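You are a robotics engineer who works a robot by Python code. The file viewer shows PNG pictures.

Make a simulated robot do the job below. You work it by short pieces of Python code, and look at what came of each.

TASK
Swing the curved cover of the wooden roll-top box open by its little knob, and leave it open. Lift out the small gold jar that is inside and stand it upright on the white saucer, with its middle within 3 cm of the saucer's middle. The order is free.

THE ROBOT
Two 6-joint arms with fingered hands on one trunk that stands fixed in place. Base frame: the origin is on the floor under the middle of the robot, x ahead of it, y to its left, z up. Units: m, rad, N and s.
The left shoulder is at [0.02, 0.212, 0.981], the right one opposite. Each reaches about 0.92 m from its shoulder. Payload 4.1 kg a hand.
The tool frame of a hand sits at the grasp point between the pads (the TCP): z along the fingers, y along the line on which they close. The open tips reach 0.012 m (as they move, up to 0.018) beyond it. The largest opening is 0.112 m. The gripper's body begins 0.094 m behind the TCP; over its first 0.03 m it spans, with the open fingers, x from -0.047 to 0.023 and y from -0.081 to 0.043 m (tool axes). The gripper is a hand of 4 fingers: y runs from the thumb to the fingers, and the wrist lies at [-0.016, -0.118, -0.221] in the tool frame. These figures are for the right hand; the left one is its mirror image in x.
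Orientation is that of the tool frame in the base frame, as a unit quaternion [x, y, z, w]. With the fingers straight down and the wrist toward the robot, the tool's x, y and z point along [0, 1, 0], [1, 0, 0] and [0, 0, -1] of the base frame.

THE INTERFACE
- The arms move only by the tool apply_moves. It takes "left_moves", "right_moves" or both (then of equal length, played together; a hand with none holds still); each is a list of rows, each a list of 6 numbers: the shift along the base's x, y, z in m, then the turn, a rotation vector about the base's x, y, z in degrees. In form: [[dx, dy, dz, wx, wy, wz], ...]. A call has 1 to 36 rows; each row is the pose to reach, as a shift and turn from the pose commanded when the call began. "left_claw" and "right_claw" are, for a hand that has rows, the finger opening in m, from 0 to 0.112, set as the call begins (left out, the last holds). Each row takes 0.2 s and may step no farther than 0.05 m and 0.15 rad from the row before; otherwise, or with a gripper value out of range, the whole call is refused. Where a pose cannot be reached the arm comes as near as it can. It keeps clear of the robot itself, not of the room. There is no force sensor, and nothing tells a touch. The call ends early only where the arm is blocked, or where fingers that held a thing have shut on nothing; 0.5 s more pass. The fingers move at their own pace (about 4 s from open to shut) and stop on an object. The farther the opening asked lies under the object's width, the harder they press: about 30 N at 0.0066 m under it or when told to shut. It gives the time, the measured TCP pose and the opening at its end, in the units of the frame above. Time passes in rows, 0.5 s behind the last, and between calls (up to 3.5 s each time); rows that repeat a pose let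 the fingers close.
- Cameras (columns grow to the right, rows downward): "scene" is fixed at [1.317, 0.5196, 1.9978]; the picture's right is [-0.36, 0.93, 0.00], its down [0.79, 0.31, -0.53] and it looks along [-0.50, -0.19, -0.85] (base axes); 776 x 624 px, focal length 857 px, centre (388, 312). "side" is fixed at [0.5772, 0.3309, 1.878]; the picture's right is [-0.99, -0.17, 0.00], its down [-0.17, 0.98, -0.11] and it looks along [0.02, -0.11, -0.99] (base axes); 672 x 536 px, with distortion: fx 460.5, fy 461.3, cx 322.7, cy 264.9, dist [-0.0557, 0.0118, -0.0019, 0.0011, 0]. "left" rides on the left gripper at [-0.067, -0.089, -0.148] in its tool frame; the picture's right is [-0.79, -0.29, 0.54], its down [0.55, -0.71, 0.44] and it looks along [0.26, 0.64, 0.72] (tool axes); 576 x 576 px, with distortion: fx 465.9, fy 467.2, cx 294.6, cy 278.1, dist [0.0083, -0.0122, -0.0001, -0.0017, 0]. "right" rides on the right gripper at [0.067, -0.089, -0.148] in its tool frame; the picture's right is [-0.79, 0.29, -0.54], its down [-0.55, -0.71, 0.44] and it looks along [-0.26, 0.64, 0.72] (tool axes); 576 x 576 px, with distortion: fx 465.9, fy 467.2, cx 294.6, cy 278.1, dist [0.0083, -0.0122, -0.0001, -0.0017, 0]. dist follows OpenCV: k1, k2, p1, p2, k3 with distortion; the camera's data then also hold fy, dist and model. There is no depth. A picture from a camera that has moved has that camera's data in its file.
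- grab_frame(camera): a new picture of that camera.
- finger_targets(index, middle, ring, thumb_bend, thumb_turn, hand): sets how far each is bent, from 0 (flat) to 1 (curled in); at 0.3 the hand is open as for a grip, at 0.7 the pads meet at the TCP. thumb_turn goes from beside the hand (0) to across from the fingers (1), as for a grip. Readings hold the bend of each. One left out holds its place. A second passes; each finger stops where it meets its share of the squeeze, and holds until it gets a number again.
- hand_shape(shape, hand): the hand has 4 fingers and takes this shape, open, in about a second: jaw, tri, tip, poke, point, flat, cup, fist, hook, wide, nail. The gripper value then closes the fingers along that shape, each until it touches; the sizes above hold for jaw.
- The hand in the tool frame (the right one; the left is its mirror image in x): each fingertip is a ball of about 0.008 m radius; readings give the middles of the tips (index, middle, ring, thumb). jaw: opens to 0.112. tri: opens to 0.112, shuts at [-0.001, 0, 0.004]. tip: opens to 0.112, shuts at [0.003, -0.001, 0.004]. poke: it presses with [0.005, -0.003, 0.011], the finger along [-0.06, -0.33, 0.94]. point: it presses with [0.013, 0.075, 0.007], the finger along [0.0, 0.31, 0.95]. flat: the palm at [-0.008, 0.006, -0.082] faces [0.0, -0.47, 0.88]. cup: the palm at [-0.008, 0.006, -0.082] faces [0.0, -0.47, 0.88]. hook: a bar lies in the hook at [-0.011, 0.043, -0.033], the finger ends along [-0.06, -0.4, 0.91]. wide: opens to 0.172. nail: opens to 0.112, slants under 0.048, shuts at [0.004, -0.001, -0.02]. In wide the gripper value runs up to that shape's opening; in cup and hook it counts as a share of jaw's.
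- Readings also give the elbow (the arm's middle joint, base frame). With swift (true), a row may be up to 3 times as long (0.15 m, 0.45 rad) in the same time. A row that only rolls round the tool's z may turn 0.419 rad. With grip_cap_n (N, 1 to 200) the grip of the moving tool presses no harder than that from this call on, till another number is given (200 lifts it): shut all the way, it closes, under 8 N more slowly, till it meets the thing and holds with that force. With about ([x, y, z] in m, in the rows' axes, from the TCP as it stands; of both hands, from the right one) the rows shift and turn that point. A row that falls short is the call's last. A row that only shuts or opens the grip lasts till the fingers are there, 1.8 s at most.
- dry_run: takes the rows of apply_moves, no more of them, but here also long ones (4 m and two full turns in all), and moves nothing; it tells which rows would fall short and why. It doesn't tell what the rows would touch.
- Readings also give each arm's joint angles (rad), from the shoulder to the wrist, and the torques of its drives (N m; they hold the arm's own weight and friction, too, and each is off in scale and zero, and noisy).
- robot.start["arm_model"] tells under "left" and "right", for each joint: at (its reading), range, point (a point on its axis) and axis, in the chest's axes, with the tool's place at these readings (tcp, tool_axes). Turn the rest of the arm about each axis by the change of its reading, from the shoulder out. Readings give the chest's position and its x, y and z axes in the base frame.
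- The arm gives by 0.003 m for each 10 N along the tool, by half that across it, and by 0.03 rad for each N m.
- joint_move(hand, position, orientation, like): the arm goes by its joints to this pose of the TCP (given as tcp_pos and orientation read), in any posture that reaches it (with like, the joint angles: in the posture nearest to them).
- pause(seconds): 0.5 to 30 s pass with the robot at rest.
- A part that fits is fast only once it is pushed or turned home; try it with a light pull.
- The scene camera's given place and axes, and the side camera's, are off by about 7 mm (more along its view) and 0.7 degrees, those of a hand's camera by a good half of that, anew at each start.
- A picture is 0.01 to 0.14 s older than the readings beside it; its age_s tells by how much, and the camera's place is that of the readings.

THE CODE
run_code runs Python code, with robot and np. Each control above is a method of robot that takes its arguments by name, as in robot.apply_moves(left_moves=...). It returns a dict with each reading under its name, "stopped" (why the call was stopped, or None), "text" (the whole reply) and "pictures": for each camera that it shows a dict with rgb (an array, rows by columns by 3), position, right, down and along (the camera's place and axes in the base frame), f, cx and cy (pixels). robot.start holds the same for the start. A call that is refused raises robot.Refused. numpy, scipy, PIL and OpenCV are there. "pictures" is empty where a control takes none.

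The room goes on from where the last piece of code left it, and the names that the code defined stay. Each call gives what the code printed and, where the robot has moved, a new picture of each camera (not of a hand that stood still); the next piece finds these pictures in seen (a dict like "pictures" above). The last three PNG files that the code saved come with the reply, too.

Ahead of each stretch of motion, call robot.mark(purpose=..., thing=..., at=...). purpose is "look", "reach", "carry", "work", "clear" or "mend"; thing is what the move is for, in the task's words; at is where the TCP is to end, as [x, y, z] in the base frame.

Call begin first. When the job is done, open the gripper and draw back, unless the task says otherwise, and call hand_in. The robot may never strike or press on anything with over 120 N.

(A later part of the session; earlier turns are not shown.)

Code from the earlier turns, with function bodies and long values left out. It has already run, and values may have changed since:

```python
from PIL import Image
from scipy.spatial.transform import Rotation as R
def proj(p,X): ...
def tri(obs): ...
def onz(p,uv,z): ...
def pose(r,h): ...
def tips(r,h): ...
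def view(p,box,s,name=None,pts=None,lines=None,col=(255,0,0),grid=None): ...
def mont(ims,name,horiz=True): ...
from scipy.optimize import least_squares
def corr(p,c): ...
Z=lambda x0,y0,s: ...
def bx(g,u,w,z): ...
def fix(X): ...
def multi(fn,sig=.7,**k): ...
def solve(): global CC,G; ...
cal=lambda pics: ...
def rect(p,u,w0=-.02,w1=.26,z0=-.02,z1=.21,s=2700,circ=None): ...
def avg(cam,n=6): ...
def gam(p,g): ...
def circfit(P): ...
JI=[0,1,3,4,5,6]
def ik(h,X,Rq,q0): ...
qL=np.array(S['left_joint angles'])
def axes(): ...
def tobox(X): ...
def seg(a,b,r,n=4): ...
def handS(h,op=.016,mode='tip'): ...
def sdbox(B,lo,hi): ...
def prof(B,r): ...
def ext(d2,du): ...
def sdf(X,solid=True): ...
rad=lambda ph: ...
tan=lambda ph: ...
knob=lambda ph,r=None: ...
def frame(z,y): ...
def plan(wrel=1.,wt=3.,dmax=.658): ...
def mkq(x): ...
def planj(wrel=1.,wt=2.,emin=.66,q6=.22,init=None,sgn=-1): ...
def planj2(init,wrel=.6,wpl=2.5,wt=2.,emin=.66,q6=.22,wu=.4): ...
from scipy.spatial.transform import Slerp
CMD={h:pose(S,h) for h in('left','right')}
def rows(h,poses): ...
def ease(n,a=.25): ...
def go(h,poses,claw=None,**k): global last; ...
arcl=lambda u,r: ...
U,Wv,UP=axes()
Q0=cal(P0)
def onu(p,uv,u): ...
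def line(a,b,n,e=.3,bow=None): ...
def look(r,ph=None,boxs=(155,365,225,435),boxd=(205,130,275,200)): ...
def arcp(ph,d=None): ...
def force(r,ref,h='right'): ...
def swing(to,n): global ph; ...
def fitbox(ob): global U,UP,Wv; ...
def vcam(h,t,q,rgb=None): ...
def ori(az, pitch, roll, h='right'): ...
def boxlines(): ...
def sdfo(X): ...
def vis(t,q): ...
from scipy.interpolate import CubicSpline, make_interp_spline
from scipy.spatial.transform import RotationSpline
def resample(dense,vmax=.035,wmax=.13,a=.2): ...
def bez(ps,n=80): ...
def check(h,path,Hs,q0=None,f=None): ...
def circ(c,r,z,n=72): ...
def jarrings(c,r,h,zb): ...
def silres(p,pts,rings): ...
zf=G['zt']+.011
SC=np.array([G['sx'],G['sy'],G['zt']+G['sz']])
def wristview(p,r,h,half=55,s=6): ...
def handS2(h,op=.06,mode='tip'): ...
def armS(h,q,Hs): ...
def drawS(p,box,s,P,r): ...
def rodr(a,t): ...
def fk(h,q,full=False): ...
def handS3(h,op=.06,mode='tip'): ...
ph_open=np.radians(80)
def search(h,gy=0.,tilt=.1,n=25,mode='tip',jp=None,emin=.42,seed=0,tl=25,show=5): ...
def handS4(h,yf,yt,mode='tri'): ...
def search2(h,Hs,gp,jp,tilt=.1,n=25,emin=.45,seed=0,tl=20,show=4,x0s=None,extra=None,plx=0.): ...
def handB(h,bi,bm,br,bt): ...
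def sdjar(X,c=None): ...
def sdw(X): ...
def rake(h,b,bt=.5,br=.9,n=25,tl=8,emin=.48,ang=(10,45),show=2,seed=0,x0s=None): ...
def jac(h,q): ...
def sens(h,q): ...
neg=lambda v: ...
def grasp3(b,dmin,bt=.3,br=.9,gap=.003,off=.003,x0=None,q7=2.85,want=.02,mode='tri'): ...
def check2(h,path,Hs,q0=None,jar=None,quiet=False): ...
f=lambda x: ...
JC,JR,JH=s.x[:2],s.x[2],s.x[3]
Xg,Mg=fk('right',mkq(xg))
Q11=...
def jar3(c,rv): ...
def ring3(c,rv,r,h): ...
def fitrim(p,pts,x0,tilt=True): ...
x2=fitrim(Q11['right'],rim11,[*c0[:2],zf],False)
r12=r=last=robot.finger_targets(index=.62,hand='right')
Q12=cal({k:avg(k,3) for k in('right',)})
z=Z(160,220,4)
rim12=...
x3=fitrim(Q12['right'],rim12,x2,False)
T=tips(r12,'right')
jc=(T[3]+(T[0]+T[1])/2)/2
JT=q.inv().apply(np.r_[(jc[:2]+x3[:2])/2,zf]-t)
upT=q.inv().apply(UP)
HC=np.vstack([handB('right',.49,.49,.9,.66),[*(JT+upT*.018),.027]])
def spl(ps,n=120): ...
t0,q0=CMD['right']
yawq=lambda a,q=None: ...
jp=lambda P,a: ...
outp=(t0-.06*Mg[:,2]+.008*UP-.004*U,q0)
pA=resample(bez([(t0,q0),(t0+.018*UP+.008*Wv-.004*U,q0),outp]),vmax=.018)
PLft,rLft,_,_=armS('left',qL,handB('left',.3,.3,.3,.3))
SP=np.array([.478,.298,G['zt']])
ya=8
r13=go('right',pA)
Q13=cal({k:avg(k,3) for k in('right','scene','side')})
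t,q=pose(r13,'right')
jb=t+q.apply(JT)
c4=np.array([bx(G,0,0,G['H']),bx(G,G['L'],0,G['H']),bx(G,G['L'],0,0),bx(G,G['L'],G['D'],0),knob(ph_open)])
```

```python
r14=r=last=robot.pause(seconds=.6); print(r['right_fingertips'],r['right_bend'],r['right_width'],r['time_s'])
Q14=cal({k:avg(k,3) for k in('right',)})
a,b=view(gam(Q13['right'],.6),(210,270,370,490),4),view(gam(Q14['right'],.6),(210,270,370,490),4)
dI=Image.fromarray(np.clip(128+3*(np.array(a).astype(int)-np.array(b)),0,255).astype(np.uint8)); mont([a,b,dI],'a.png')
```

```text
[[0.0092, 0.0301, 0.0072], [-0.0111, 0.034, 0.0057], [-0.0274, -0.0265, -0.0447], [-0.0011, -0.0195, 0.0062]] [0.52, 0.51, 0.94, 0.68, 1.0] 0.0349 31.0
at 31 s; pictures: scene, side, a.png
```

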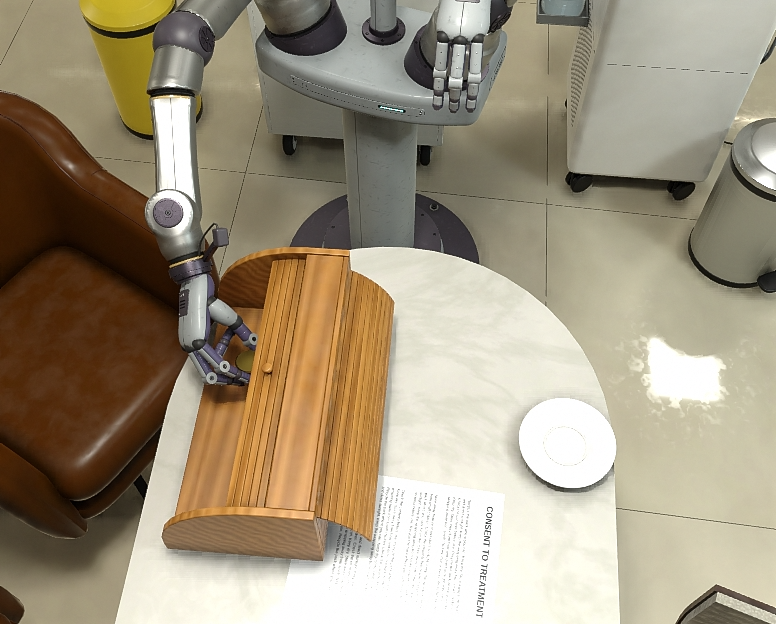

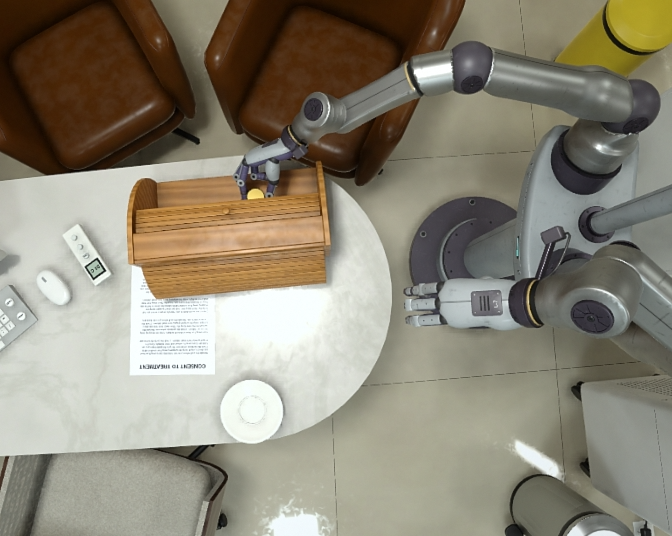

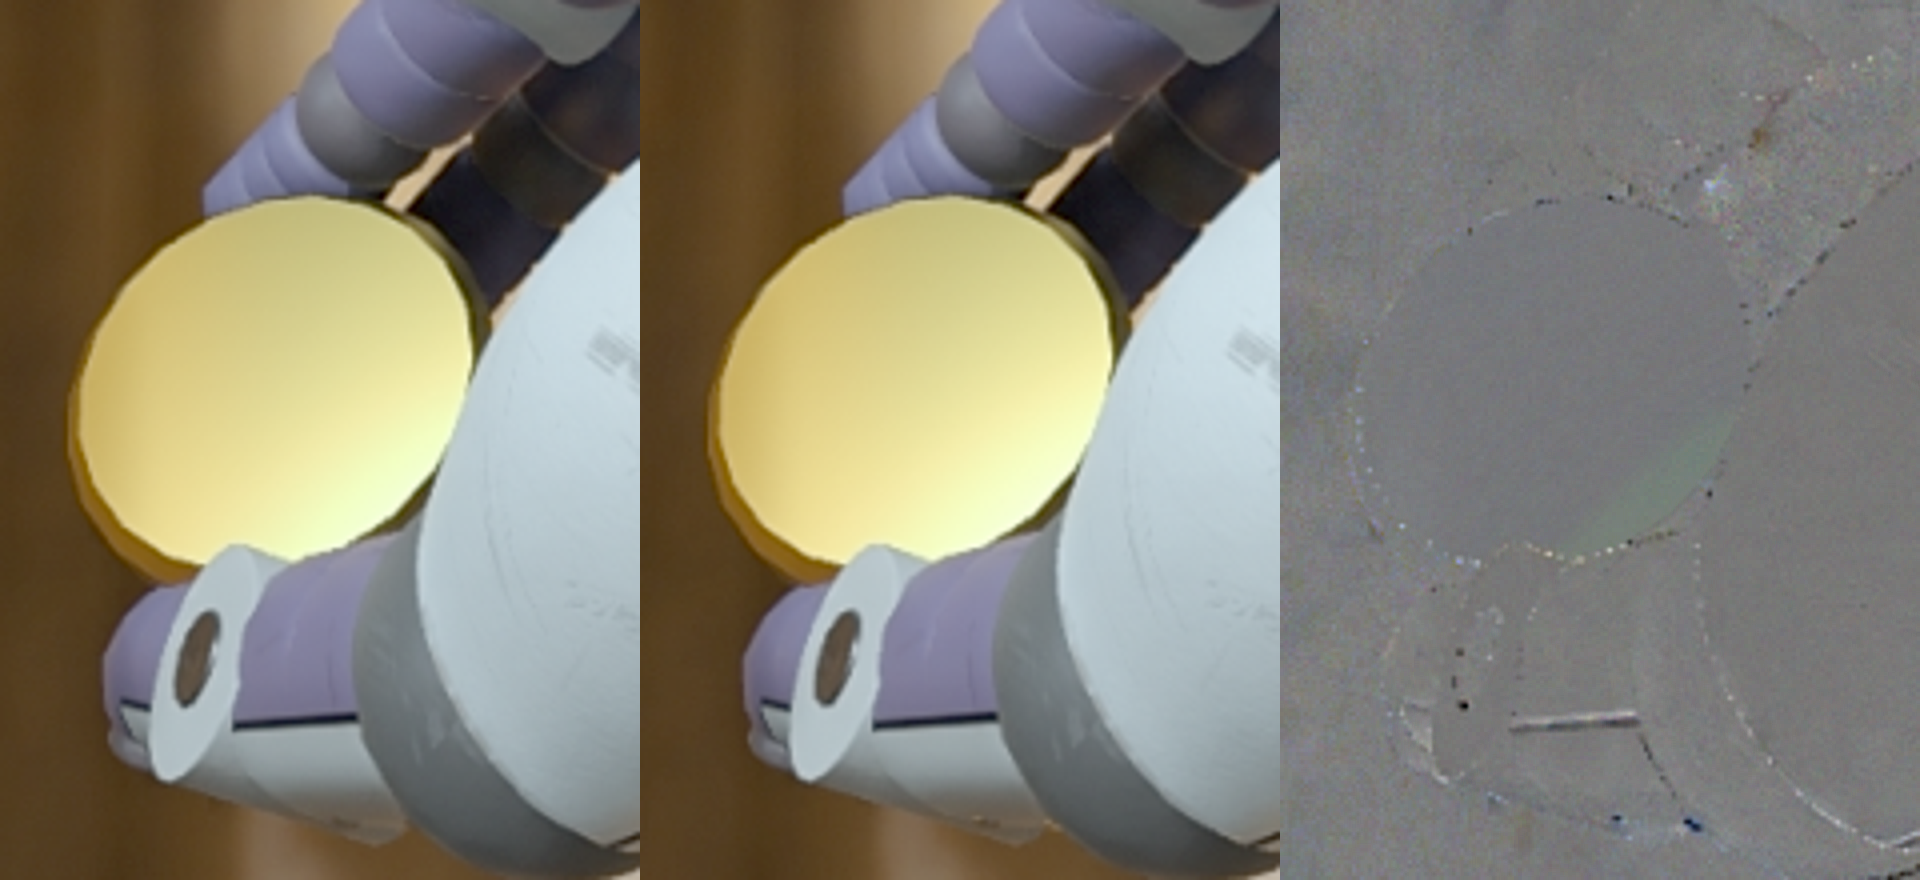

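```python
def fittop(p,pts,x0,r,fixed=None):
    f=lambda x:silres(p,pts,[ring3(x[:3],x[3:5],r,JH)])
    s=least_squares(lambda d:f(np.array(x0)+d-1),np.ones(5),diff_step=1e-4,x_scale=[.001]*3+[.03]*2); x=np.array(x0)+s.x-1
    print(x[:3],'tilt',np.degrees(x[3:]),np.round(s.fun,1)); return x
z=Z(160,220,4)
top11=[z(*a) for a in [(314,510),(325,460),(380,385),(460,338),(540,324),(610,333),(665,368),(693,425),(688,490),(650,555),(600,602),(540,636),(470,648),(400,635),(350,605),(320,555)]]
for rr in(.019,.0195): xx=fittop(Q11['right'],top11,[*x2,0,0],rr); print(xx[2]-zf)
z=Z(210,270,4)
top14=[z(*a) for a in [(79,410),(88,345),(122,282),(170,237),(230,207),(310,196),(380,208),(432,245),(462,292),(472,355),(420,480),(380,520),(330,548),(200,566),(140,542),(98,490)]]
xt=fittop(Q14['right'],top14,[*jb,0,0],.0195)
t,q=pose(r14,'right'); print(q.inv().apply(xt[:3]-t),JT)
```

```text
[0.7935 0.1278 0.761 ] tilt [-0.9855  1.6303] [-0.  -0.3 -0.3  0.   0.6  0.  -0.3 -0.2  0.1  0.6  0.3 -0.7 -0.4  0.3  0.1  0.3]
0.003234210254481007
[0.796  0.1295 0.7573] tilt [-0.9806  1.6322] [-0.  -0.3 -0.3  0.   0.6  0.  -0.3 -0.2  0.1  0.6  0.3 -0.7 -0.4  0.3  0.1  0.3]
-0.0004641770724568284
[0.7826 0.0835 0.8037] tilt [ 0.1353 -4.5777] [ 0.8 -0.1 -0.6 -0.5  0.   0.8  0.  -0.  -0.3 -0.3  0.4  0.   0.4 -0.3 -0.7  0.5]
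[-0.0183  0.0101  0.0197] [-0.0167  0.01    0.0192]
at 31 s; pictures: none, as the robot has not moved
```

```python
JT=q.inv().apply(xt[:3]-t); upT=q.inv().apply(R.from_rotvec(np.radians([.7,-5.5,0])).apply(UP))
qlev=R.from_rotvec(np.radians([-.5,4,0]))*q0
def jp(P,a,f=1):
    qq=yawq(a,R.from_rotvec(f*np.radians([-.5,4,0]))*q0); return (np.array(P)-qq.apply(JT),qq)
ya=12; over=jp(SP+[0,0,.015],ya)
pB=resample(spl([outp,jp(bx(G,.13,.215,.128),ya*.3,0),jp(bx(G,.02,.22,.168),ya*.6,.2),jp(bx(G,-.08,.13,.158),ya*.9,.6),jp(SP+[.003,-.06,.078],ya),over]),vmax=.04)
c,e,dq,qq=check2('right',pB,HC); d=robot.dry_run(right_moves=rows('right',pB))['text']; print(c,e,dq,d)
P,r_,_,_=armS('right',qq,HC); dl=(np.linalg.norm(P[:,None]-PLft[None],axis=2)-r_[:,None]-rLft[None]).min(); print(dl)
if c>.025 and dq<.35 and dl>.06 and d.startswith('every'):
    robot.mark(purpose='carry',thing='small gold jar',at=[float(v) for v in jp(SP,ya)[0]])
    r15=go('right',pB)
    Q15=cal({k:avg(k,3) for k in('right','scene','side','left')})
    t,q=pose(r15,'right'); jb=t+q.apply(JT); u_=q.apply(upT); rv=np.cross(UP,u_)[:2]; print(jb,np.degrees(rv))
    view(gam(Q15['right'],.8),(160,220,430,520),3,'a.png',pts=tips(r15,'right'),lines=jar3(jb,rv))
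    def around(p,X,h,s,**k):
        u,v=proj(p,X)[0].astype(int); return view(p,(u-h,v-h,u+h,v+h),s,**k)
    mont([around(Q15['scene'],jb,40,8,lines=jar3(jb,rv)),around(Q15['side'],jb,32,10,lines=jar3(jb,rv)),around(Q15['left'],jb,53,6,lines=jar3(jb,rv))],'b.png')
```

```text
[0.774 0.073 0.838] clr 0.041 19 low 0.056 jar 0.03 [-0.12  1.29  0.97 -2.14 -0.3   2.64] 0.0 -0.0072
[0.775 0.059 0.85 ] clr 0.042 50 low 0.068 jar 0.046 [-0.1   1.27  0.95 -2.22 -0.34  2.71] 0.0 -0.0086
[0.775 0.038 0.868] clr 0.044 50 low 0.087 jar 0.071 [-0.07  1.23  0.93 -2.31 -0.41  2.77] 0.0 -0.0107
[0.769 0.011 0.892] clr 0.057 50 low 0.111 jar 0.107 [-0.04  1.16  0.97 -2.33 -0.47  2.76] 0.0 -0.0135
[ 0.747 -0.012  0.914] clr 0.073 50 low 0.133 jar 0.145 [-0.02  1.04  1.14 -2.24 -0.46  2.64] 0.0 -0.0164
[ 0.714 -0.027  0.929] clr 0.064 50 low 0.148 jar 0.177 [-0.01  0.92  1.36 -2.1  -0.43  2.47] 0.0 -0.0178
[ 0.677 -0.033  0.939] clr 0.047 50 low 0.157 jar 0.206 [-0.02  0.8   1.56 -1.93 -0.4   2.28] 0.0 -0.018
[ 0.639 -0.031  0.944] clr 0.036 50 low 0.162 jar 0.23 [-0.05  0.71  1.75 -1.75 -0.37  2.09] 0.0 -0.0175
[ 0.601 -0.02   0.943] clr 0.031 50 low 0.161 jar 0.248 [-0.1   0.64  1.9  -1.54 -0.35  1.89] 0.0 -0.0168
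[ 0.568 -0.001  0.939] clr 0.037 37 low 0.157 jar 0.261 [-0.17  0.6   2.02 -1.3  -0.32  1.69] 0.0 -0.0161
[0.539 0.025 0.933] clr 0.044 30 low 0.151 jar 0.27 [-0.26  0.59  2.09 -1.04 -0.31  1.49] 0.0 -0.0155
[0.517 0.057 0.925] clr 0.05 33 low 0.143 jar 0.278 [-0.36  0.61  2.12 -0.8  -0.3   1.33] 0.0 -0.0151
[0.501 0.091 0.917] clr 0.05 26 low 0.135 jar 0.279 [-0.46  0.65  2.11 -0.58 -0.3   1.19] 0.0 -0.0147
[0.49  0.127 0.906] clr 0.049 26 low 0.124 jar 0.28 [-0.54  0.7   2.07 -0.39 -0.29  1.08] 0.0 -0.0144
[0.483 0.163 0.893] clr 0.046 26 low 0.111 jar 0.281 [-0.62  0.77  2.01 -0.24 -0.29  0.99] 0.0 -0.0141
[0.478 0.198 0.877] clr 0.043 26 low 0.095 jar 0.283 [-0.68  0.85  1.94 -0.11 -0.29  0.92] 0.0 -0.0139
[0.475 0.231 0.856] clr 0.039 26 low 0.074 jar 0.286 [-0.72  0.94  1.86 -0.02 -0.29  0.86] 0.0 -0.014
[0.474 0.258 0.832] clr 0.034 33 low 0.049 jar 0.286 [-0.75  1.03  1.78  0.04 -0.31  0.83] 0.0 -0.0145
[0.473 0.277 0.811] clr 0.032 33 low 0.029 jar 0.287 [-0.77  1.1   1.73  0.07 -0.32  0.81] 0.0 -0.015
[0.472 0.289 0.797] clr 0.031 33 low 0.015 jar 0.289 [-0.78  1.15  1.68  0.09 -0.33  0.8 ] 0.0 -0.0152
[0.472 0.295 0.79 ] clr 0.033 33 low 0.007 jar 0.29 [-0.79  1.17  1.66  0.1  -0.33  0.8 ] 0.0 -0.0152
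0.03101025070622467 1.7993770309417693e-08 0.25323074264553425 every row is in reach
right fingertips at the last pose, as now bent (base frame): [[0.501, 0.312, 0.787], [0.505, 0.298, 0.772], [0.455, 0.243, 0.802], [0.453, 0.298, 0.787]]
0.12082038253480228
stopped None t 35.6 tcp [0.4727 0.2983 0.7903] err [0.0008 0.0031 0.0007] [ 0.37 -0.07 -0.2 ] w 0.0351
 q [-0.787, 1.175, 0.0, 1.658, 0.099, -0.335, 0.805] tau [-6.97, -25.08, 0.08, -5.93, -0.81, -1.47, -0.03]
 tips [[0.0092, 0.0301, 0.0072], [-0.0111, 0.034, 0.0057], [-0.0274, -0.0265, -0.0447], [-0.0011, -0.0195, 0.0062]] [0.52, 0.51, 0.94, 0.68, 1.0]
[0.4788 0.3013 0.7625] [ 0.4371 -1.451 ]
at 36 s; pictures: scene, right, side, a.png, b.png
```

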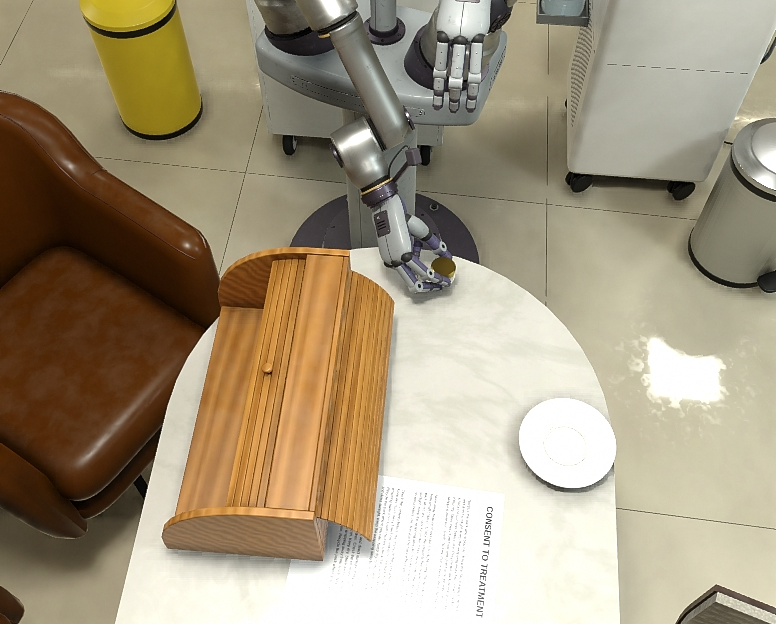

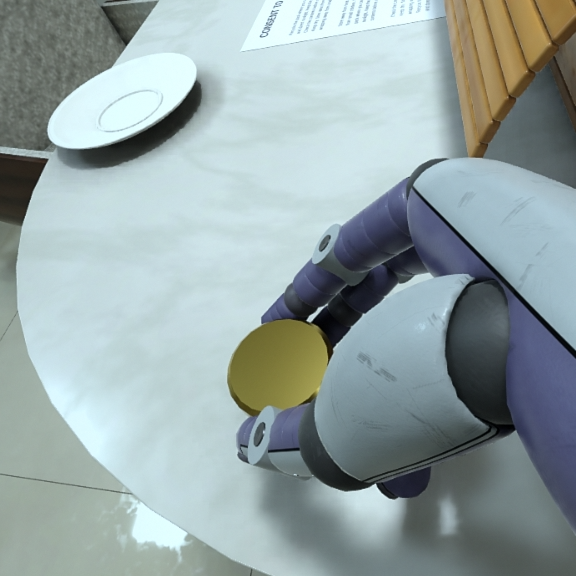

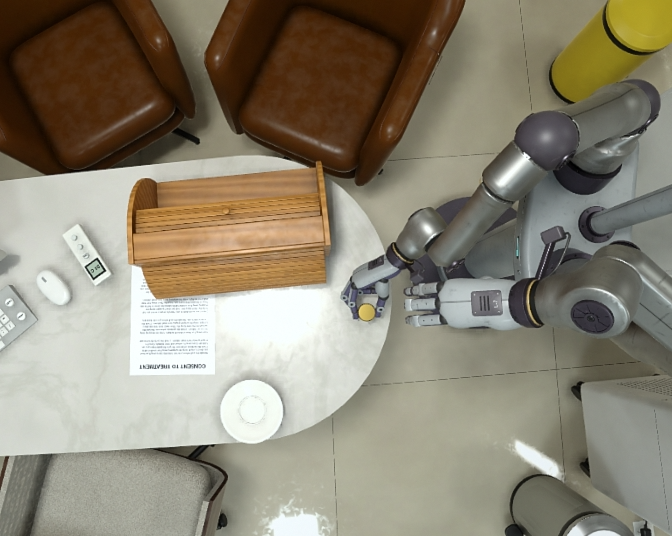

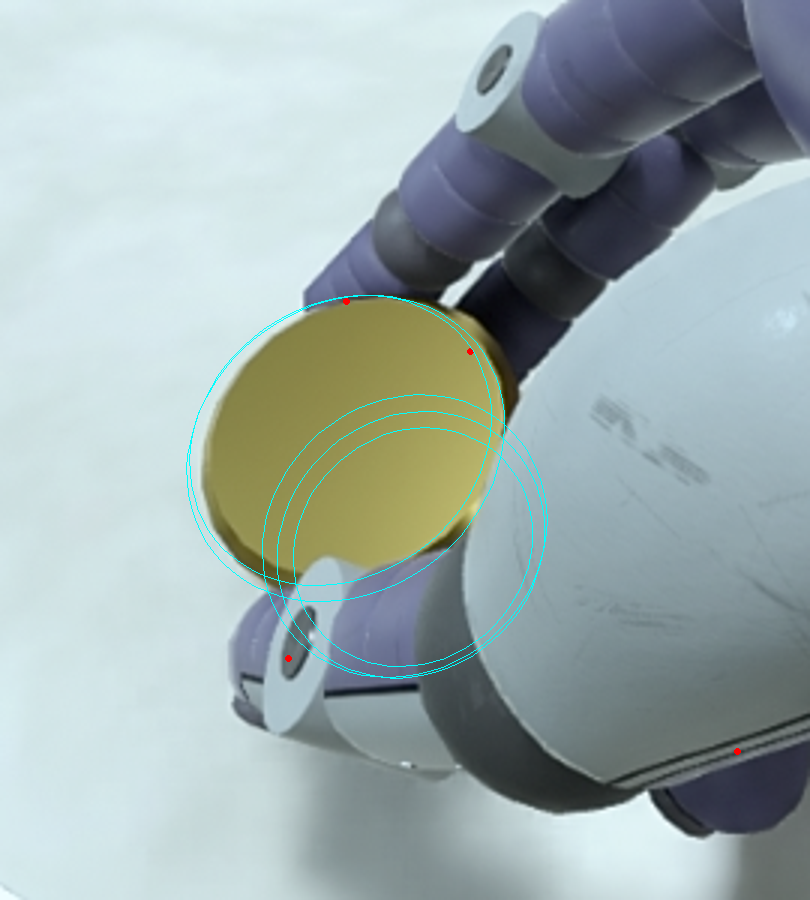

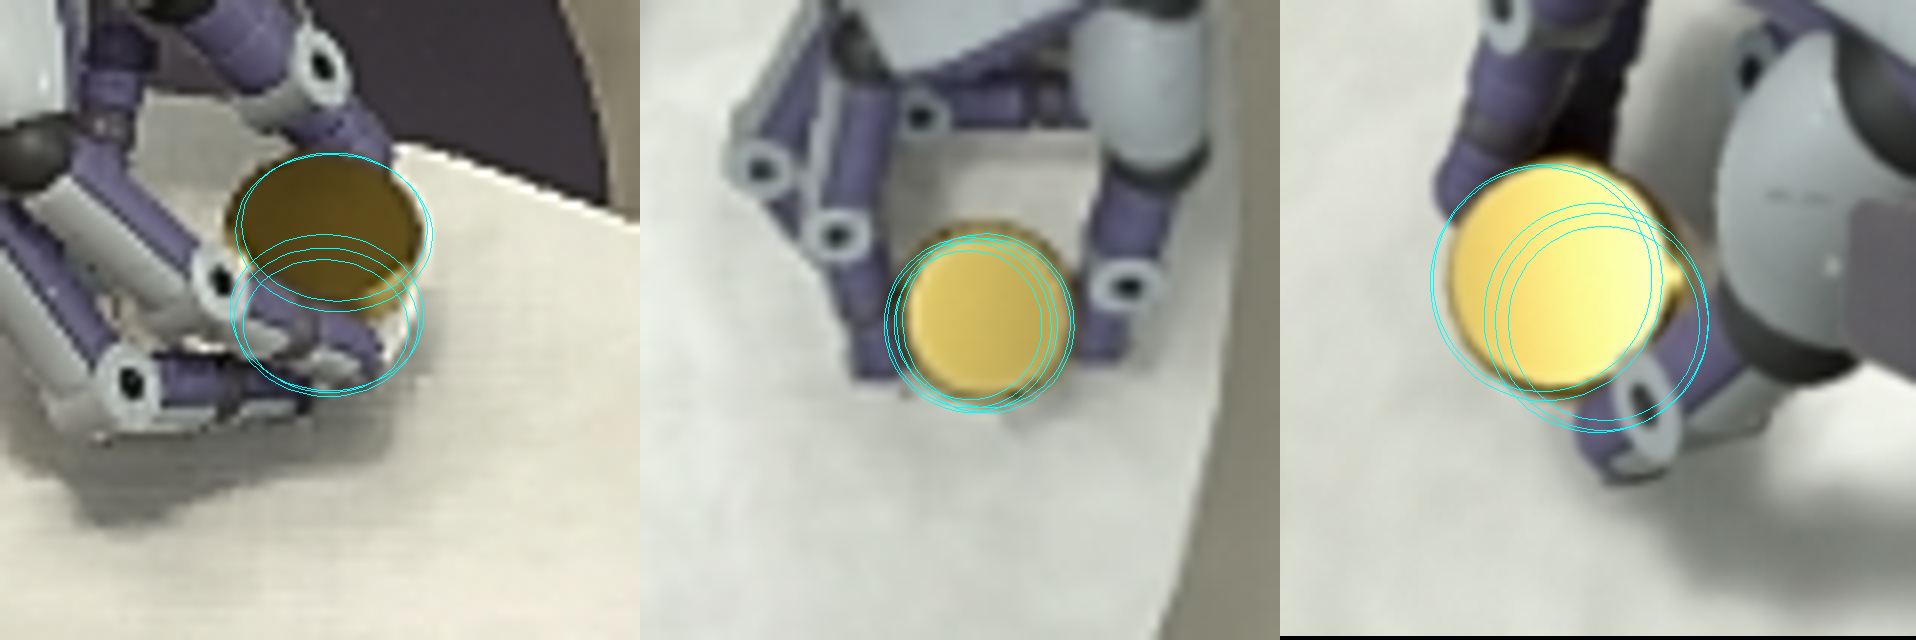

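```python
p=Q15['right']
view(gam(p,2.2),(35,35,265,185),6,'a.png',pts=[SC,[G['p1x'],G['p1y'],G['zt']]],lines=[circ(SC,.033,SC[2]),circ(SC,.076,G['zt']+.018)])
print('paper',tri([(p,(240.5,51.3)),(Q0['scene'],(504.4,492.8)),(Q0['side'],(214.5,373.3))]))
print('saucer',tri([(p,(131,110.5)),(Q0['scene'],(500+455/7-.5,380+463/7-.5)),(Q0['side'],(205+428/9-.5,365+403/9-.5))]))
```

```text
paper (array([0.8114, 0.5088, 0.7456]), [[-1.1, -0.1], [-0.7, 0.4], [0.2, -0.0]])
saucer (array([0.7058, 0.5757, 0.7497]), [[-0.5, 0.4], [-0.1, -0.1], [-0.2, -0.1]])
at 36 s; pictures: a.png
```

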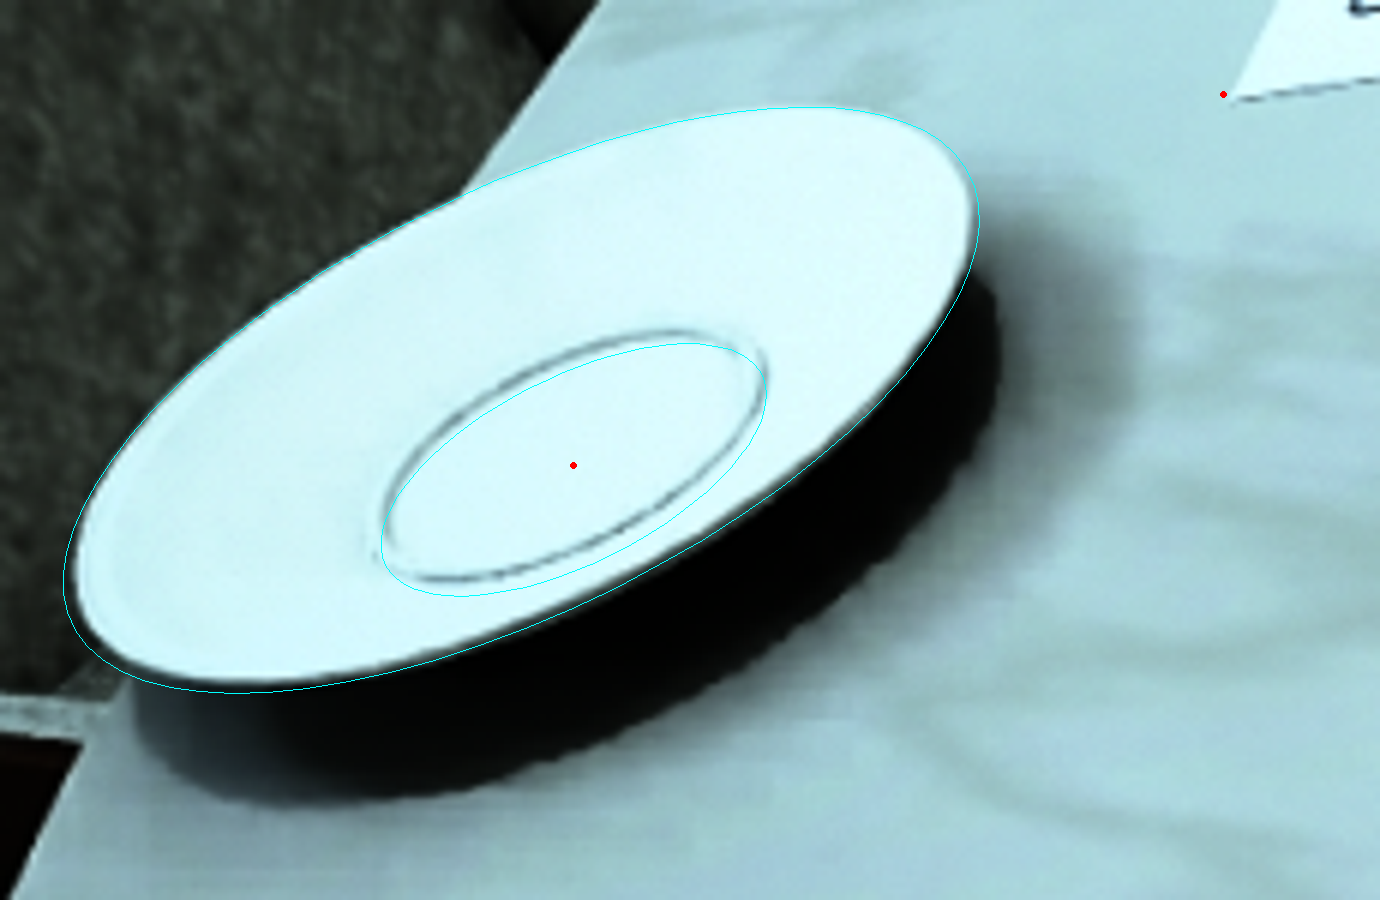

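```python
SC=np.array([.7057,.576,.7508])
dn=(over[0]-[0,0,.0172],over[1])
r16=go('right',line(over,dn,3)); print('F',force(r16,r15))
Q16=cal({k:avg(k,2) for k in('right','scene','left')})
t,q=pose(r16,'right'); jb=t+q.apply(JT); print(jb)
mont([view(Q15['right'],(200,270,400,520),3),view(Q16['right'],(200,270,400,520),3),around(Q16['scene'],jb,40,8)],'a.png')
```

```text
stopped None t 36.5 tcp [0.4734 0.2961 0.7732] err [0.0015 0.0009 0.0008] [ 0.44  0.   -0.18] w 0.0351
 q [-0.778, 1.208, 0.0, 1.658, 0.075, -0.37, 0.822] tau [-5.98, -24.98, -0.04, -4.8, -0.86, -0.98, 0.0]
 tips [[0.0092, 0.0301, 0.0072], [-0.0111, 0.034, 0.0057], [-0.0274, -0.0265, -0.0447], [-0.0011, -0.0195, 0.0062]] [0.52, 0.51, 0.94, 0.68, 1.0]
F [ 1.4199  2.9839 -0.055 ]
[0.4795 0.2991 0.7454]
at 37 s; pictures: scene, right, side, a.png
```

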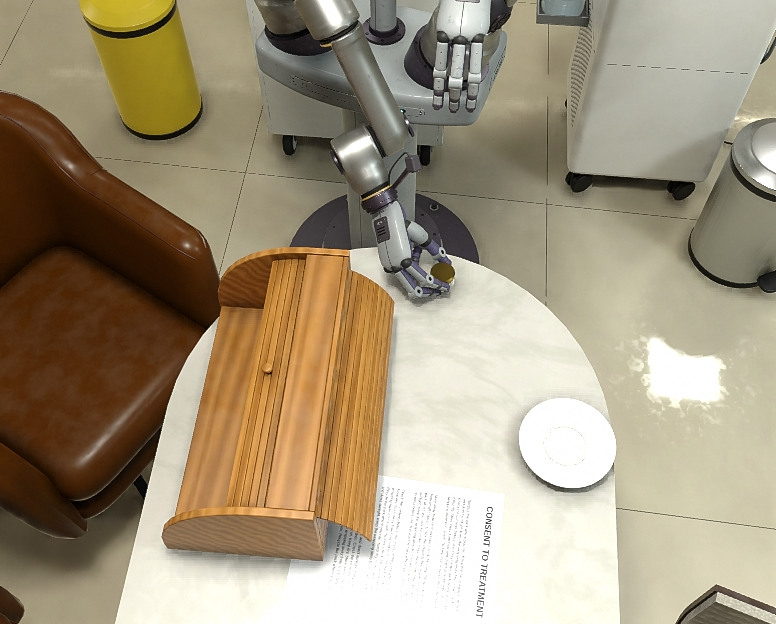

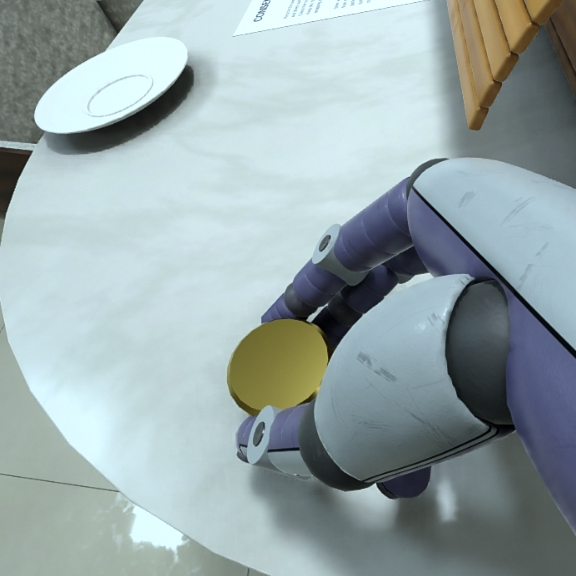

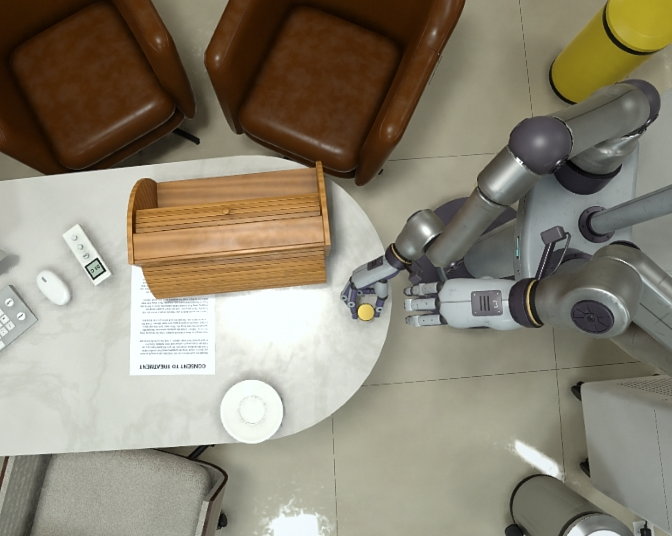

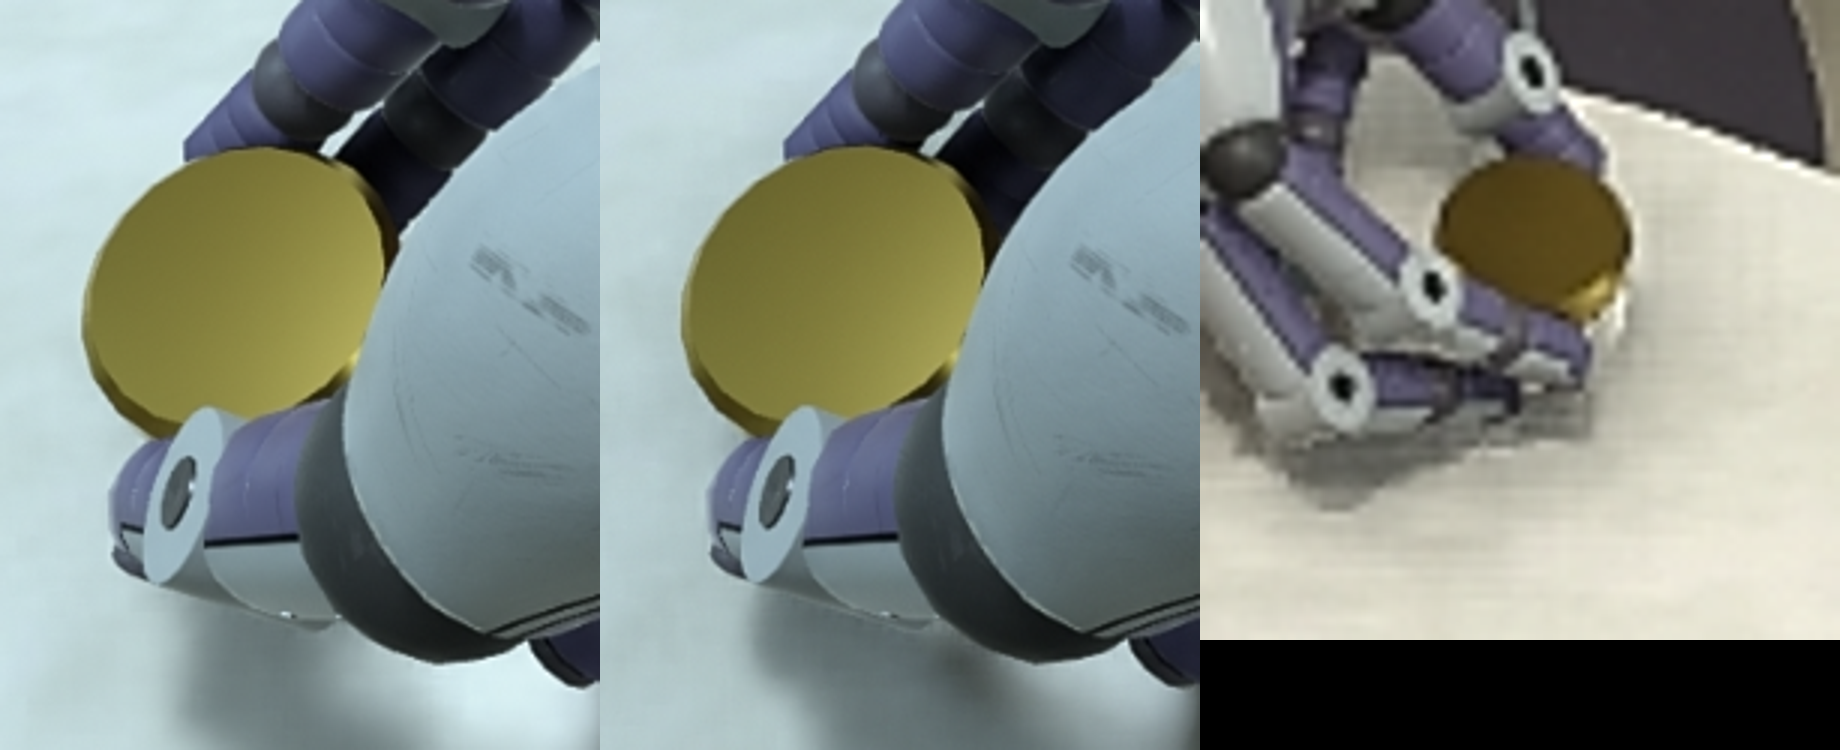

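```python
JB=np.array([.4785,.2965,.746]); GH=.021
def oriL(az,pitch,roll):
    a=np.radians(az); return frame([0,0,-1],[np.cos(a),np.sin(a),0])*R.from_rotvec([-np.radians(pitch),0,0])*R.from_rotvec([0,np.radians(roll),0])
GPL=np.array([.0005,-.0005,.004]); HL=handB('left',.42,.42,.9,.42)
for pitch,roll in[(0,0),(6,0),(6,15),(6,-15),(6,-25),(6,25)]:
    for B,azs in[(JB,(5,20)),(SC,(10,28,45))]:
        for az in azs:
            qq=oriL(az,pitch,roll); t=B+[0,0,GH]-qq.apply(GPL); j,e=ik('left',t,qq,qL)
            print(pitch,roll,'jar' if B is JB else 'saucer',az,np.round(j[JI],2),round(e,4),round(sens('left',j),3),'z',np.round(qq.apply([0,0,1]),2),'h',np.round((t+qq.apply([[-.009,.027,.005],[.011,.028,.005],[0,-.029,.003]]))[:,2]-B[2],3))
```

```text
0 0 jar 5 [ 0.37  0.54  2.33 -2.86  0.47  2.46] 0.0112 0.006 z [ 0.  0. -1.] h [0.02  0.02  0.022]
0 0 jar 20 [ 0.31  0.56  2.4  -2.68  0.66  2.58] 0.0 0.006 z [ 0.  0. -1.] h [0.02  0.02  0.022]
0 0 saucer 10 [ 0.43  1.27  0.26 -0.12  0.83 -0.33] 0.0077 274.861 z [ 0.  0. -1.] h [0.02  0.02  0.022]
0 0 saucer 28 [ 0.39  1.16  0.61 -0.53  0.62  0.3 ] 0.0 0.037 z [ 0.  0. -1.] h [0.02  0.02  0.022]
0 0 saucer 45 [ 0.37  1.15  0.72 -0.89  0.66  0.88] 0.0 0.033 z [ 0.  0. -1.] h [0.02  0.02  0.022]
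6 0 jar 5 [ 0.09  0.57  2.26  0.48 -0.56 -0.67] 0.0 0.008 z [ 0.1   0.01 -0.99] h [0.023 0.023 0.019]
6 0 jar 20 [ 0.34  0.59  2.46 -2.82  0.83  2.69] 0.0 0.006 z [ 0.1   0.04 -0.99] h [0.023 0.023 0.019]
6 0 saucer 10 [ 0.65  1.1   0.71 -2.86 -0.48  2.34] 0.0033 0.022 z [ 0.1   0.02 -0.99] h [0.023 0.023 0.019]
6 0 saucer 28 [ 0.44  1.02  1.06 -1.08  0.28  0.86] 0.0 0.038 z [ 0.09  0.05 -0.99] h [0.023 0.023 0.019]
6 0 saucer 45 [ 0.41  1.04  1.07 -1.4   0.48  1.41] 0.0 0.021 z [ 0.07  0.07 -0.99] h [0.023 0.023 0.019]
6 15 jar 5 [ 0.27  0.62  2.47 -2.76  0.92  2.35] 0.0 0.006 z [ 0.08  0.27 -0.96] h [0.02  0.026 0.019]
6 15 jar 20 [ 0.13  0.65  2.47 -2.42  1.02  2.43] 0.0 0.006 z [ 0.01  0.28 -0.96] h [0.02  0.026 0.019]
6 15 saucer 10 [ 0.46  1.    1.15 -1.46  0.21  0.85] 0.0 0.04 z [ 0.05  0.27 -0.96] h [0.02  0.026 0.019]
6 15 saucer 28 [ 0.39  1.05  1.08 -1.52  0.49  1.16] 0.0 0.02 z [-0.03  0.28 -0.96] h [0.02  0.026 0.019]
6 15 saucer 45 [ 0.32  1.19  0.8  -1.32  0.78  1.16] 0.0 0.026 z [-0.11  0.25 -0.96] h [0.02  0.026 0.019]
6 -15 jar 5 [ 0.24  0.55  2.34 -0.13 -0.53 -0.08] 0.0 0.006 z [ 0.12 -0.25 -0.96] h [0.025 0.02  0.019]
6 -15 jar 20 [ 0.14  0.57  2.34  0.29 -0.64 -0.18] 0.0 0.007 z [ 0.18 -0.21 -0.96] h [0.025 0.02  0.019]
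6 -15 saucer 10 [ 0.71  1.27  0.34 -2.66 -0.82  2.33] 0.0086 2696.058 z [ 0.14 -0.24 -0.96] h [0.025 0.02  0.019]
6 -15 saucer 28 [ 0.67  1.06  0.84 -2.73 -0.37  2.58] 0.0 0.022 z [ 0.21 -0.18 -0.96] h [0.025 0.02  0.019]
6 -15 saucer 45 [ 0.53  0.97  1.21 -1.69  0.17  1.81] 0.0 0.038 z [ 0.25 -0.11 -0.96] h [0.025 0.02  0.019]
6 -25 jar 5 [ 0.38  0.57  2.36 -0.55 -0.59  0.28] 0.0 0.007 z [ 0.13 -0.41 -0.9 ] h [0.027 0.019 0.019]
6 -25 jar 20 [ 0.26  0.58  2.41 -0.08 -0.71  0.14] 0.0 0.005 z [ 0.23 -0.36 -0.9 ] h [0.027 0.019 0.019]
6 -25 saucer 10 [ 0.75  1.28  0.38 -2.48 -0.87  2.28] 0.0211 3205.897 z [ 0.17 -0.4  -0.9 ] h [0.027 0.019 0.019]
6 -25 saucer 28 [ 0.71  1.09  0.86 -2.34 -0.44  2.29] 0.0 0.029 z [ 0.28 -0.33 -0.9 ] h [0.027 0.019 0.019]
6 -25 saucer 45 [ 0.64  0.99  1.11 -2.4  -0.08  2.55] 0.0071 3681.051 z [ 0.37 -0.23 -0.9 ] h [0.027 0.019 0.019]
6 25 jar 5 [ 0.15  0.68  2.5  -2.56  1.1   2.24] 0.0 0.005 z [ 0.06  0.43 -0.9 ] h [0.019 0.027 0.019]
6 25 jar 20 [ 0.02  0.73  2.44 -2.21  1.14  2.31] 0.0 0.005 z [-0.06  0.43 -0.9 ] h [0.019 0.027 0.019]
6 25 saucer 10 [ 0.45  1.    1.21 -1.94  0.35  1.23] 0.0 0.018 z [ 0.02  0.43 -0.9 ] h [0.019 0.027 0.019]
6 25 saucer 28 [ 0.35  1.11  1.03 -1.61  0.65  1.15] 0.0 0.017 z [-0.11  0.42 -0.9 ] h [0.019 0.027 0.019]
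6 25 saucer 45 [ 0.28  1.38  0.44 -1.28  0.98  0.92] 0.0047 10162.217 z [-0.23  0.37 -0.9 ] h [0.019 0.027 0.019]
at 37 s; pictures: none, as the robot has not moved
```

```python
qLg=oriL(24,3,14); qLs=oriL(28,3,14)
gL=(JB+[0,0,GH]-qLg.apply(GPL),qLg); sL=(SC+[0,0,GH]-qLs.apply(GPL),qLs)
for t,q in(gL,sL):
    j,e=ik('left',t,q,qL); print(np.round(j[JI],2),e,sens('left',j))
preL=(gL[0]-.06*qLg.apply([0,0,1]),qLg)
t1,q1=CMD['right']; zt_=q1.apply([0,0,1])
park=(np.array([.455,-.05,.96]),yawq(-8,q1))
def at(dense,ss):
    T=np.array([p[0] for p in dense]); c=np.r_[0,np.cumsum(np.linalg.norm(np.diff(T,axis=0),axis=1)+1e-9)]; c/=c[-1]; sl=Slerp(c,R.concatenate([p[1] for p in dense]))
    return [(np.array([np.interp(x,c,T[:,k]) for k in range(3)]),sl(min(1,x))) for x in ss]
dR=bez([(t1,q1),(t1-.09*zt_+.02*UP-[.01,0,0],q1),(np.array([.44,.1,.93]),q1),park])
dL=bez([CMD['left'],(preL[0]+[-.015,-.015,.12],qLg),preL])
n=17
pR=at(dR,np.r_[ease(14,.25),[1]*(n-14)]); pL=at(dL,ease(n,.45))
HRo=handB('right',.42,.42,.9,.5)
jr,jl=np.array(last['right_joint angles']),np.array(last['left_joint angles'])
for a,b in zip(pR,pL):
    jr,e1=ik('right',*a,jr); jl,e2=ik('left',*b,jl); Pr,rr,_,_=armS('right',jr,HRo); Pl,rl,_,_=armS('left',jl,handB('left',.3,.3,.9,.3))
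    print(np.round(a[0],3),np.round(b[0],3),'arms',round((np.linalg.norm(Pr[:,None]-Pl[None],axis=2)-rr[:,None]-rl[None]).min(),3),'box',round((sdw(Pr)-rr).min(),3),round((sdw(Pl)-rl).min(),3),np.round(jr[JI],2),np.round(jl[JI],2),round(e1+e2,4))
print(np.linalg.norm(np.diff([p[0] for p in pR],axis=0),axis=1).max())
print(robot.dry_run(right_moves=rows('right',pR+[pR[-1]]*4),left_moves=rows('left',pL+[gL,preL,(sL[0]+[0,0,.05],qLs),sL]))['text'])
```

```text
[ 0.1   0.64  2.43 -2.29  0.95  2.4 ] 1.6544863818150931e-09 0.005893012707698668
[ 0.37  1.09  0.95 -1.24  0.53  0.88] 2.1401726150415055e-10 0.023865545911601383
[0.472 0.289 0.78 ] [0.386 0.262 1.128] arms 0.127 box 0.028 0.217 [-0.77  1.18  1.68  0.07 -0.36  0.82] [-0.51 -0.19  2.09 -0.85  1.01  0.99] 0.0
[0.473 0.276 0.794] [0.39  0.262 1.119] arms 0.126 box 0.026 0.208 [-0.76  1.13  1.73  0.05 -0.36  0.83] [-0.5  -0.17  2.11 -0.88  0.99  1.02] 0.0
[0.472 0.255 0.815] [0.395 0.262 1.108] arms 0.123 box 0.029 0.195 [-0.74  1.06  1.8   0.02 -0.36  0.84] [-0.48 -0.16  2.15 -0.92  0.96  1.07] 0.0
[0.469 0.228 0.837] [0.401 0.263 1.092] arms 0.109 box 0.037 0.178 [-0.72  0.97  1.89 -0.02 -0.36  0.86] [-0.46 -0.13  2.18 -0.97  0.93  1.13] 0.0
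[0.466 0.199 0.858] [0.41  0.263 1.073] arms 0.109 box 0.048 0.158 [-0.69  0.88  1.98 -0.06 -0.35  0.88] [-0.43 -0.1   2.23 -1.05  0.9   1.21] 0.0
[0.462 0.169 0.877] [0.419 0.264 1.051] arms 0.123 box 0.06 0.134 [-0.66  0.79  2.06 -0.1  -0.35  0.89] [-0.39 -0.05  2.28 -1.14  0.86  1.31] 0.0
[0.459 0.138 0.894] [0.429 0.265 1.025] arms 0.094 box 0.071 0.128 [-0.62  0.71  2.13 -0.15 -0.34  0.92] [-0.35  0.01  2.32 -1.26  0.83  1.44] 0.0
[0.455 0.106 0.909] [0.439 0.267 0.998] arms 0.083 box 0.083 0.117 [-0.57  0.62  2.2  -0.21 -0.33  0.95] [-0.3   0.07  2.36 -1.38  0.81  1.57] 0.0
[0.453 0.074 0.923] [0.448 0.268 0.97 ] arms 0.097 box 0.097 0.112 [-0.52  0.54  2.26 -0.29 -0.32  0.99] [-0.26  0.14  2.39 -1.51  0.8   1.7 ] 0.0
[0.452 0.041 0.936] [0.457 0.27  0.943] arms 0.129 box 0.112 0.101 [-0.46  0.46  2.31 -0.39 -0.3   1.05] [-0.21  0.21  2.41 -1.63  0.8   1.83] 0.0
[0.452 0.007 0.946] [0.465 0.272 0.916] arms 0.133 box 0.123 0.083 [-0.39  0.39  2.36 -0.52 -0.29  1.13] [-0.17  0.28  2.42 -1.75  0.81  1.94] 0.0
[ 0.453 -0.022  0.954] [0.471 0.274 0.892] arms 0.14 box 0.134 0.069 [-0.31  0.33  2.39 -0.65 -0.29  1.22] [-0.13  0.35  2.43 -1.84  0.83  2.03] 0.0
[ 0.454 -0.041  0.958] [0.475 0.276 0.872] arms 0.149 box 0.142 0.058 [-0.26  0.3   2.4  -0.74 -0.29  1.28] [-0.1   0.4   2.43 -1.91  0.85  2.1 ] 0.0
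[ 0.455 -0.05   0.96 ] [0.478 0.278 0.856] arms 0.155 box 0.146 0.051 [-0.24  0.29  2.41 -0.79 -0.29  1.32] [-0.07  0.44  2.43 -1.97  0.86  2.16] 0.0
[ 0.455 -0.05   0.96 ] [0.48  0.279 0.843] arms 0.155 box 0.146 0.047 [-0.24  0.29  2.41 -0.79 -0.29  1.32] [-0.05  0.47  2.43 -2.02  0.87  2.2 ] 0.0
[ 0.455 -0.05   0.96 ] [0.482 0.28  0.834] arms 0.156 box 0.146 0.044 [-0.24  0.29  2.41 -0.79 -0.29  1.32] [-0.03  0.5   2.43 -2.05  0.88  2.23] 0.0
[ 0.455 -0.05   0.96 ] [0.482 0.281 0.829] arms 0.157 box 0.146 0.043 [-0.24  0.29  2.41 -0.79 -0.29  1.32] [-0.02  0.51  2.43 -2.07  0.88  2.24] 0.0
0.03552022154712762
every row is in reach
left fingertips at the last pose, as now bent (base frame): [[0.767, 0.595, 0.771], [0.757, 0.615, 0.777], [0.747, 0.634, 0.786], [0.65, 0.545, 0.77]]
right fingertips at the last pose, as now bent (base frame): [[0.486, -0.037, 0.957], [0.488, -0.052, 0.943], [0.431, -0.099, 0.973], [0.436, -0.044, 0.957]]
at 37 s; pictures: scene, side
```

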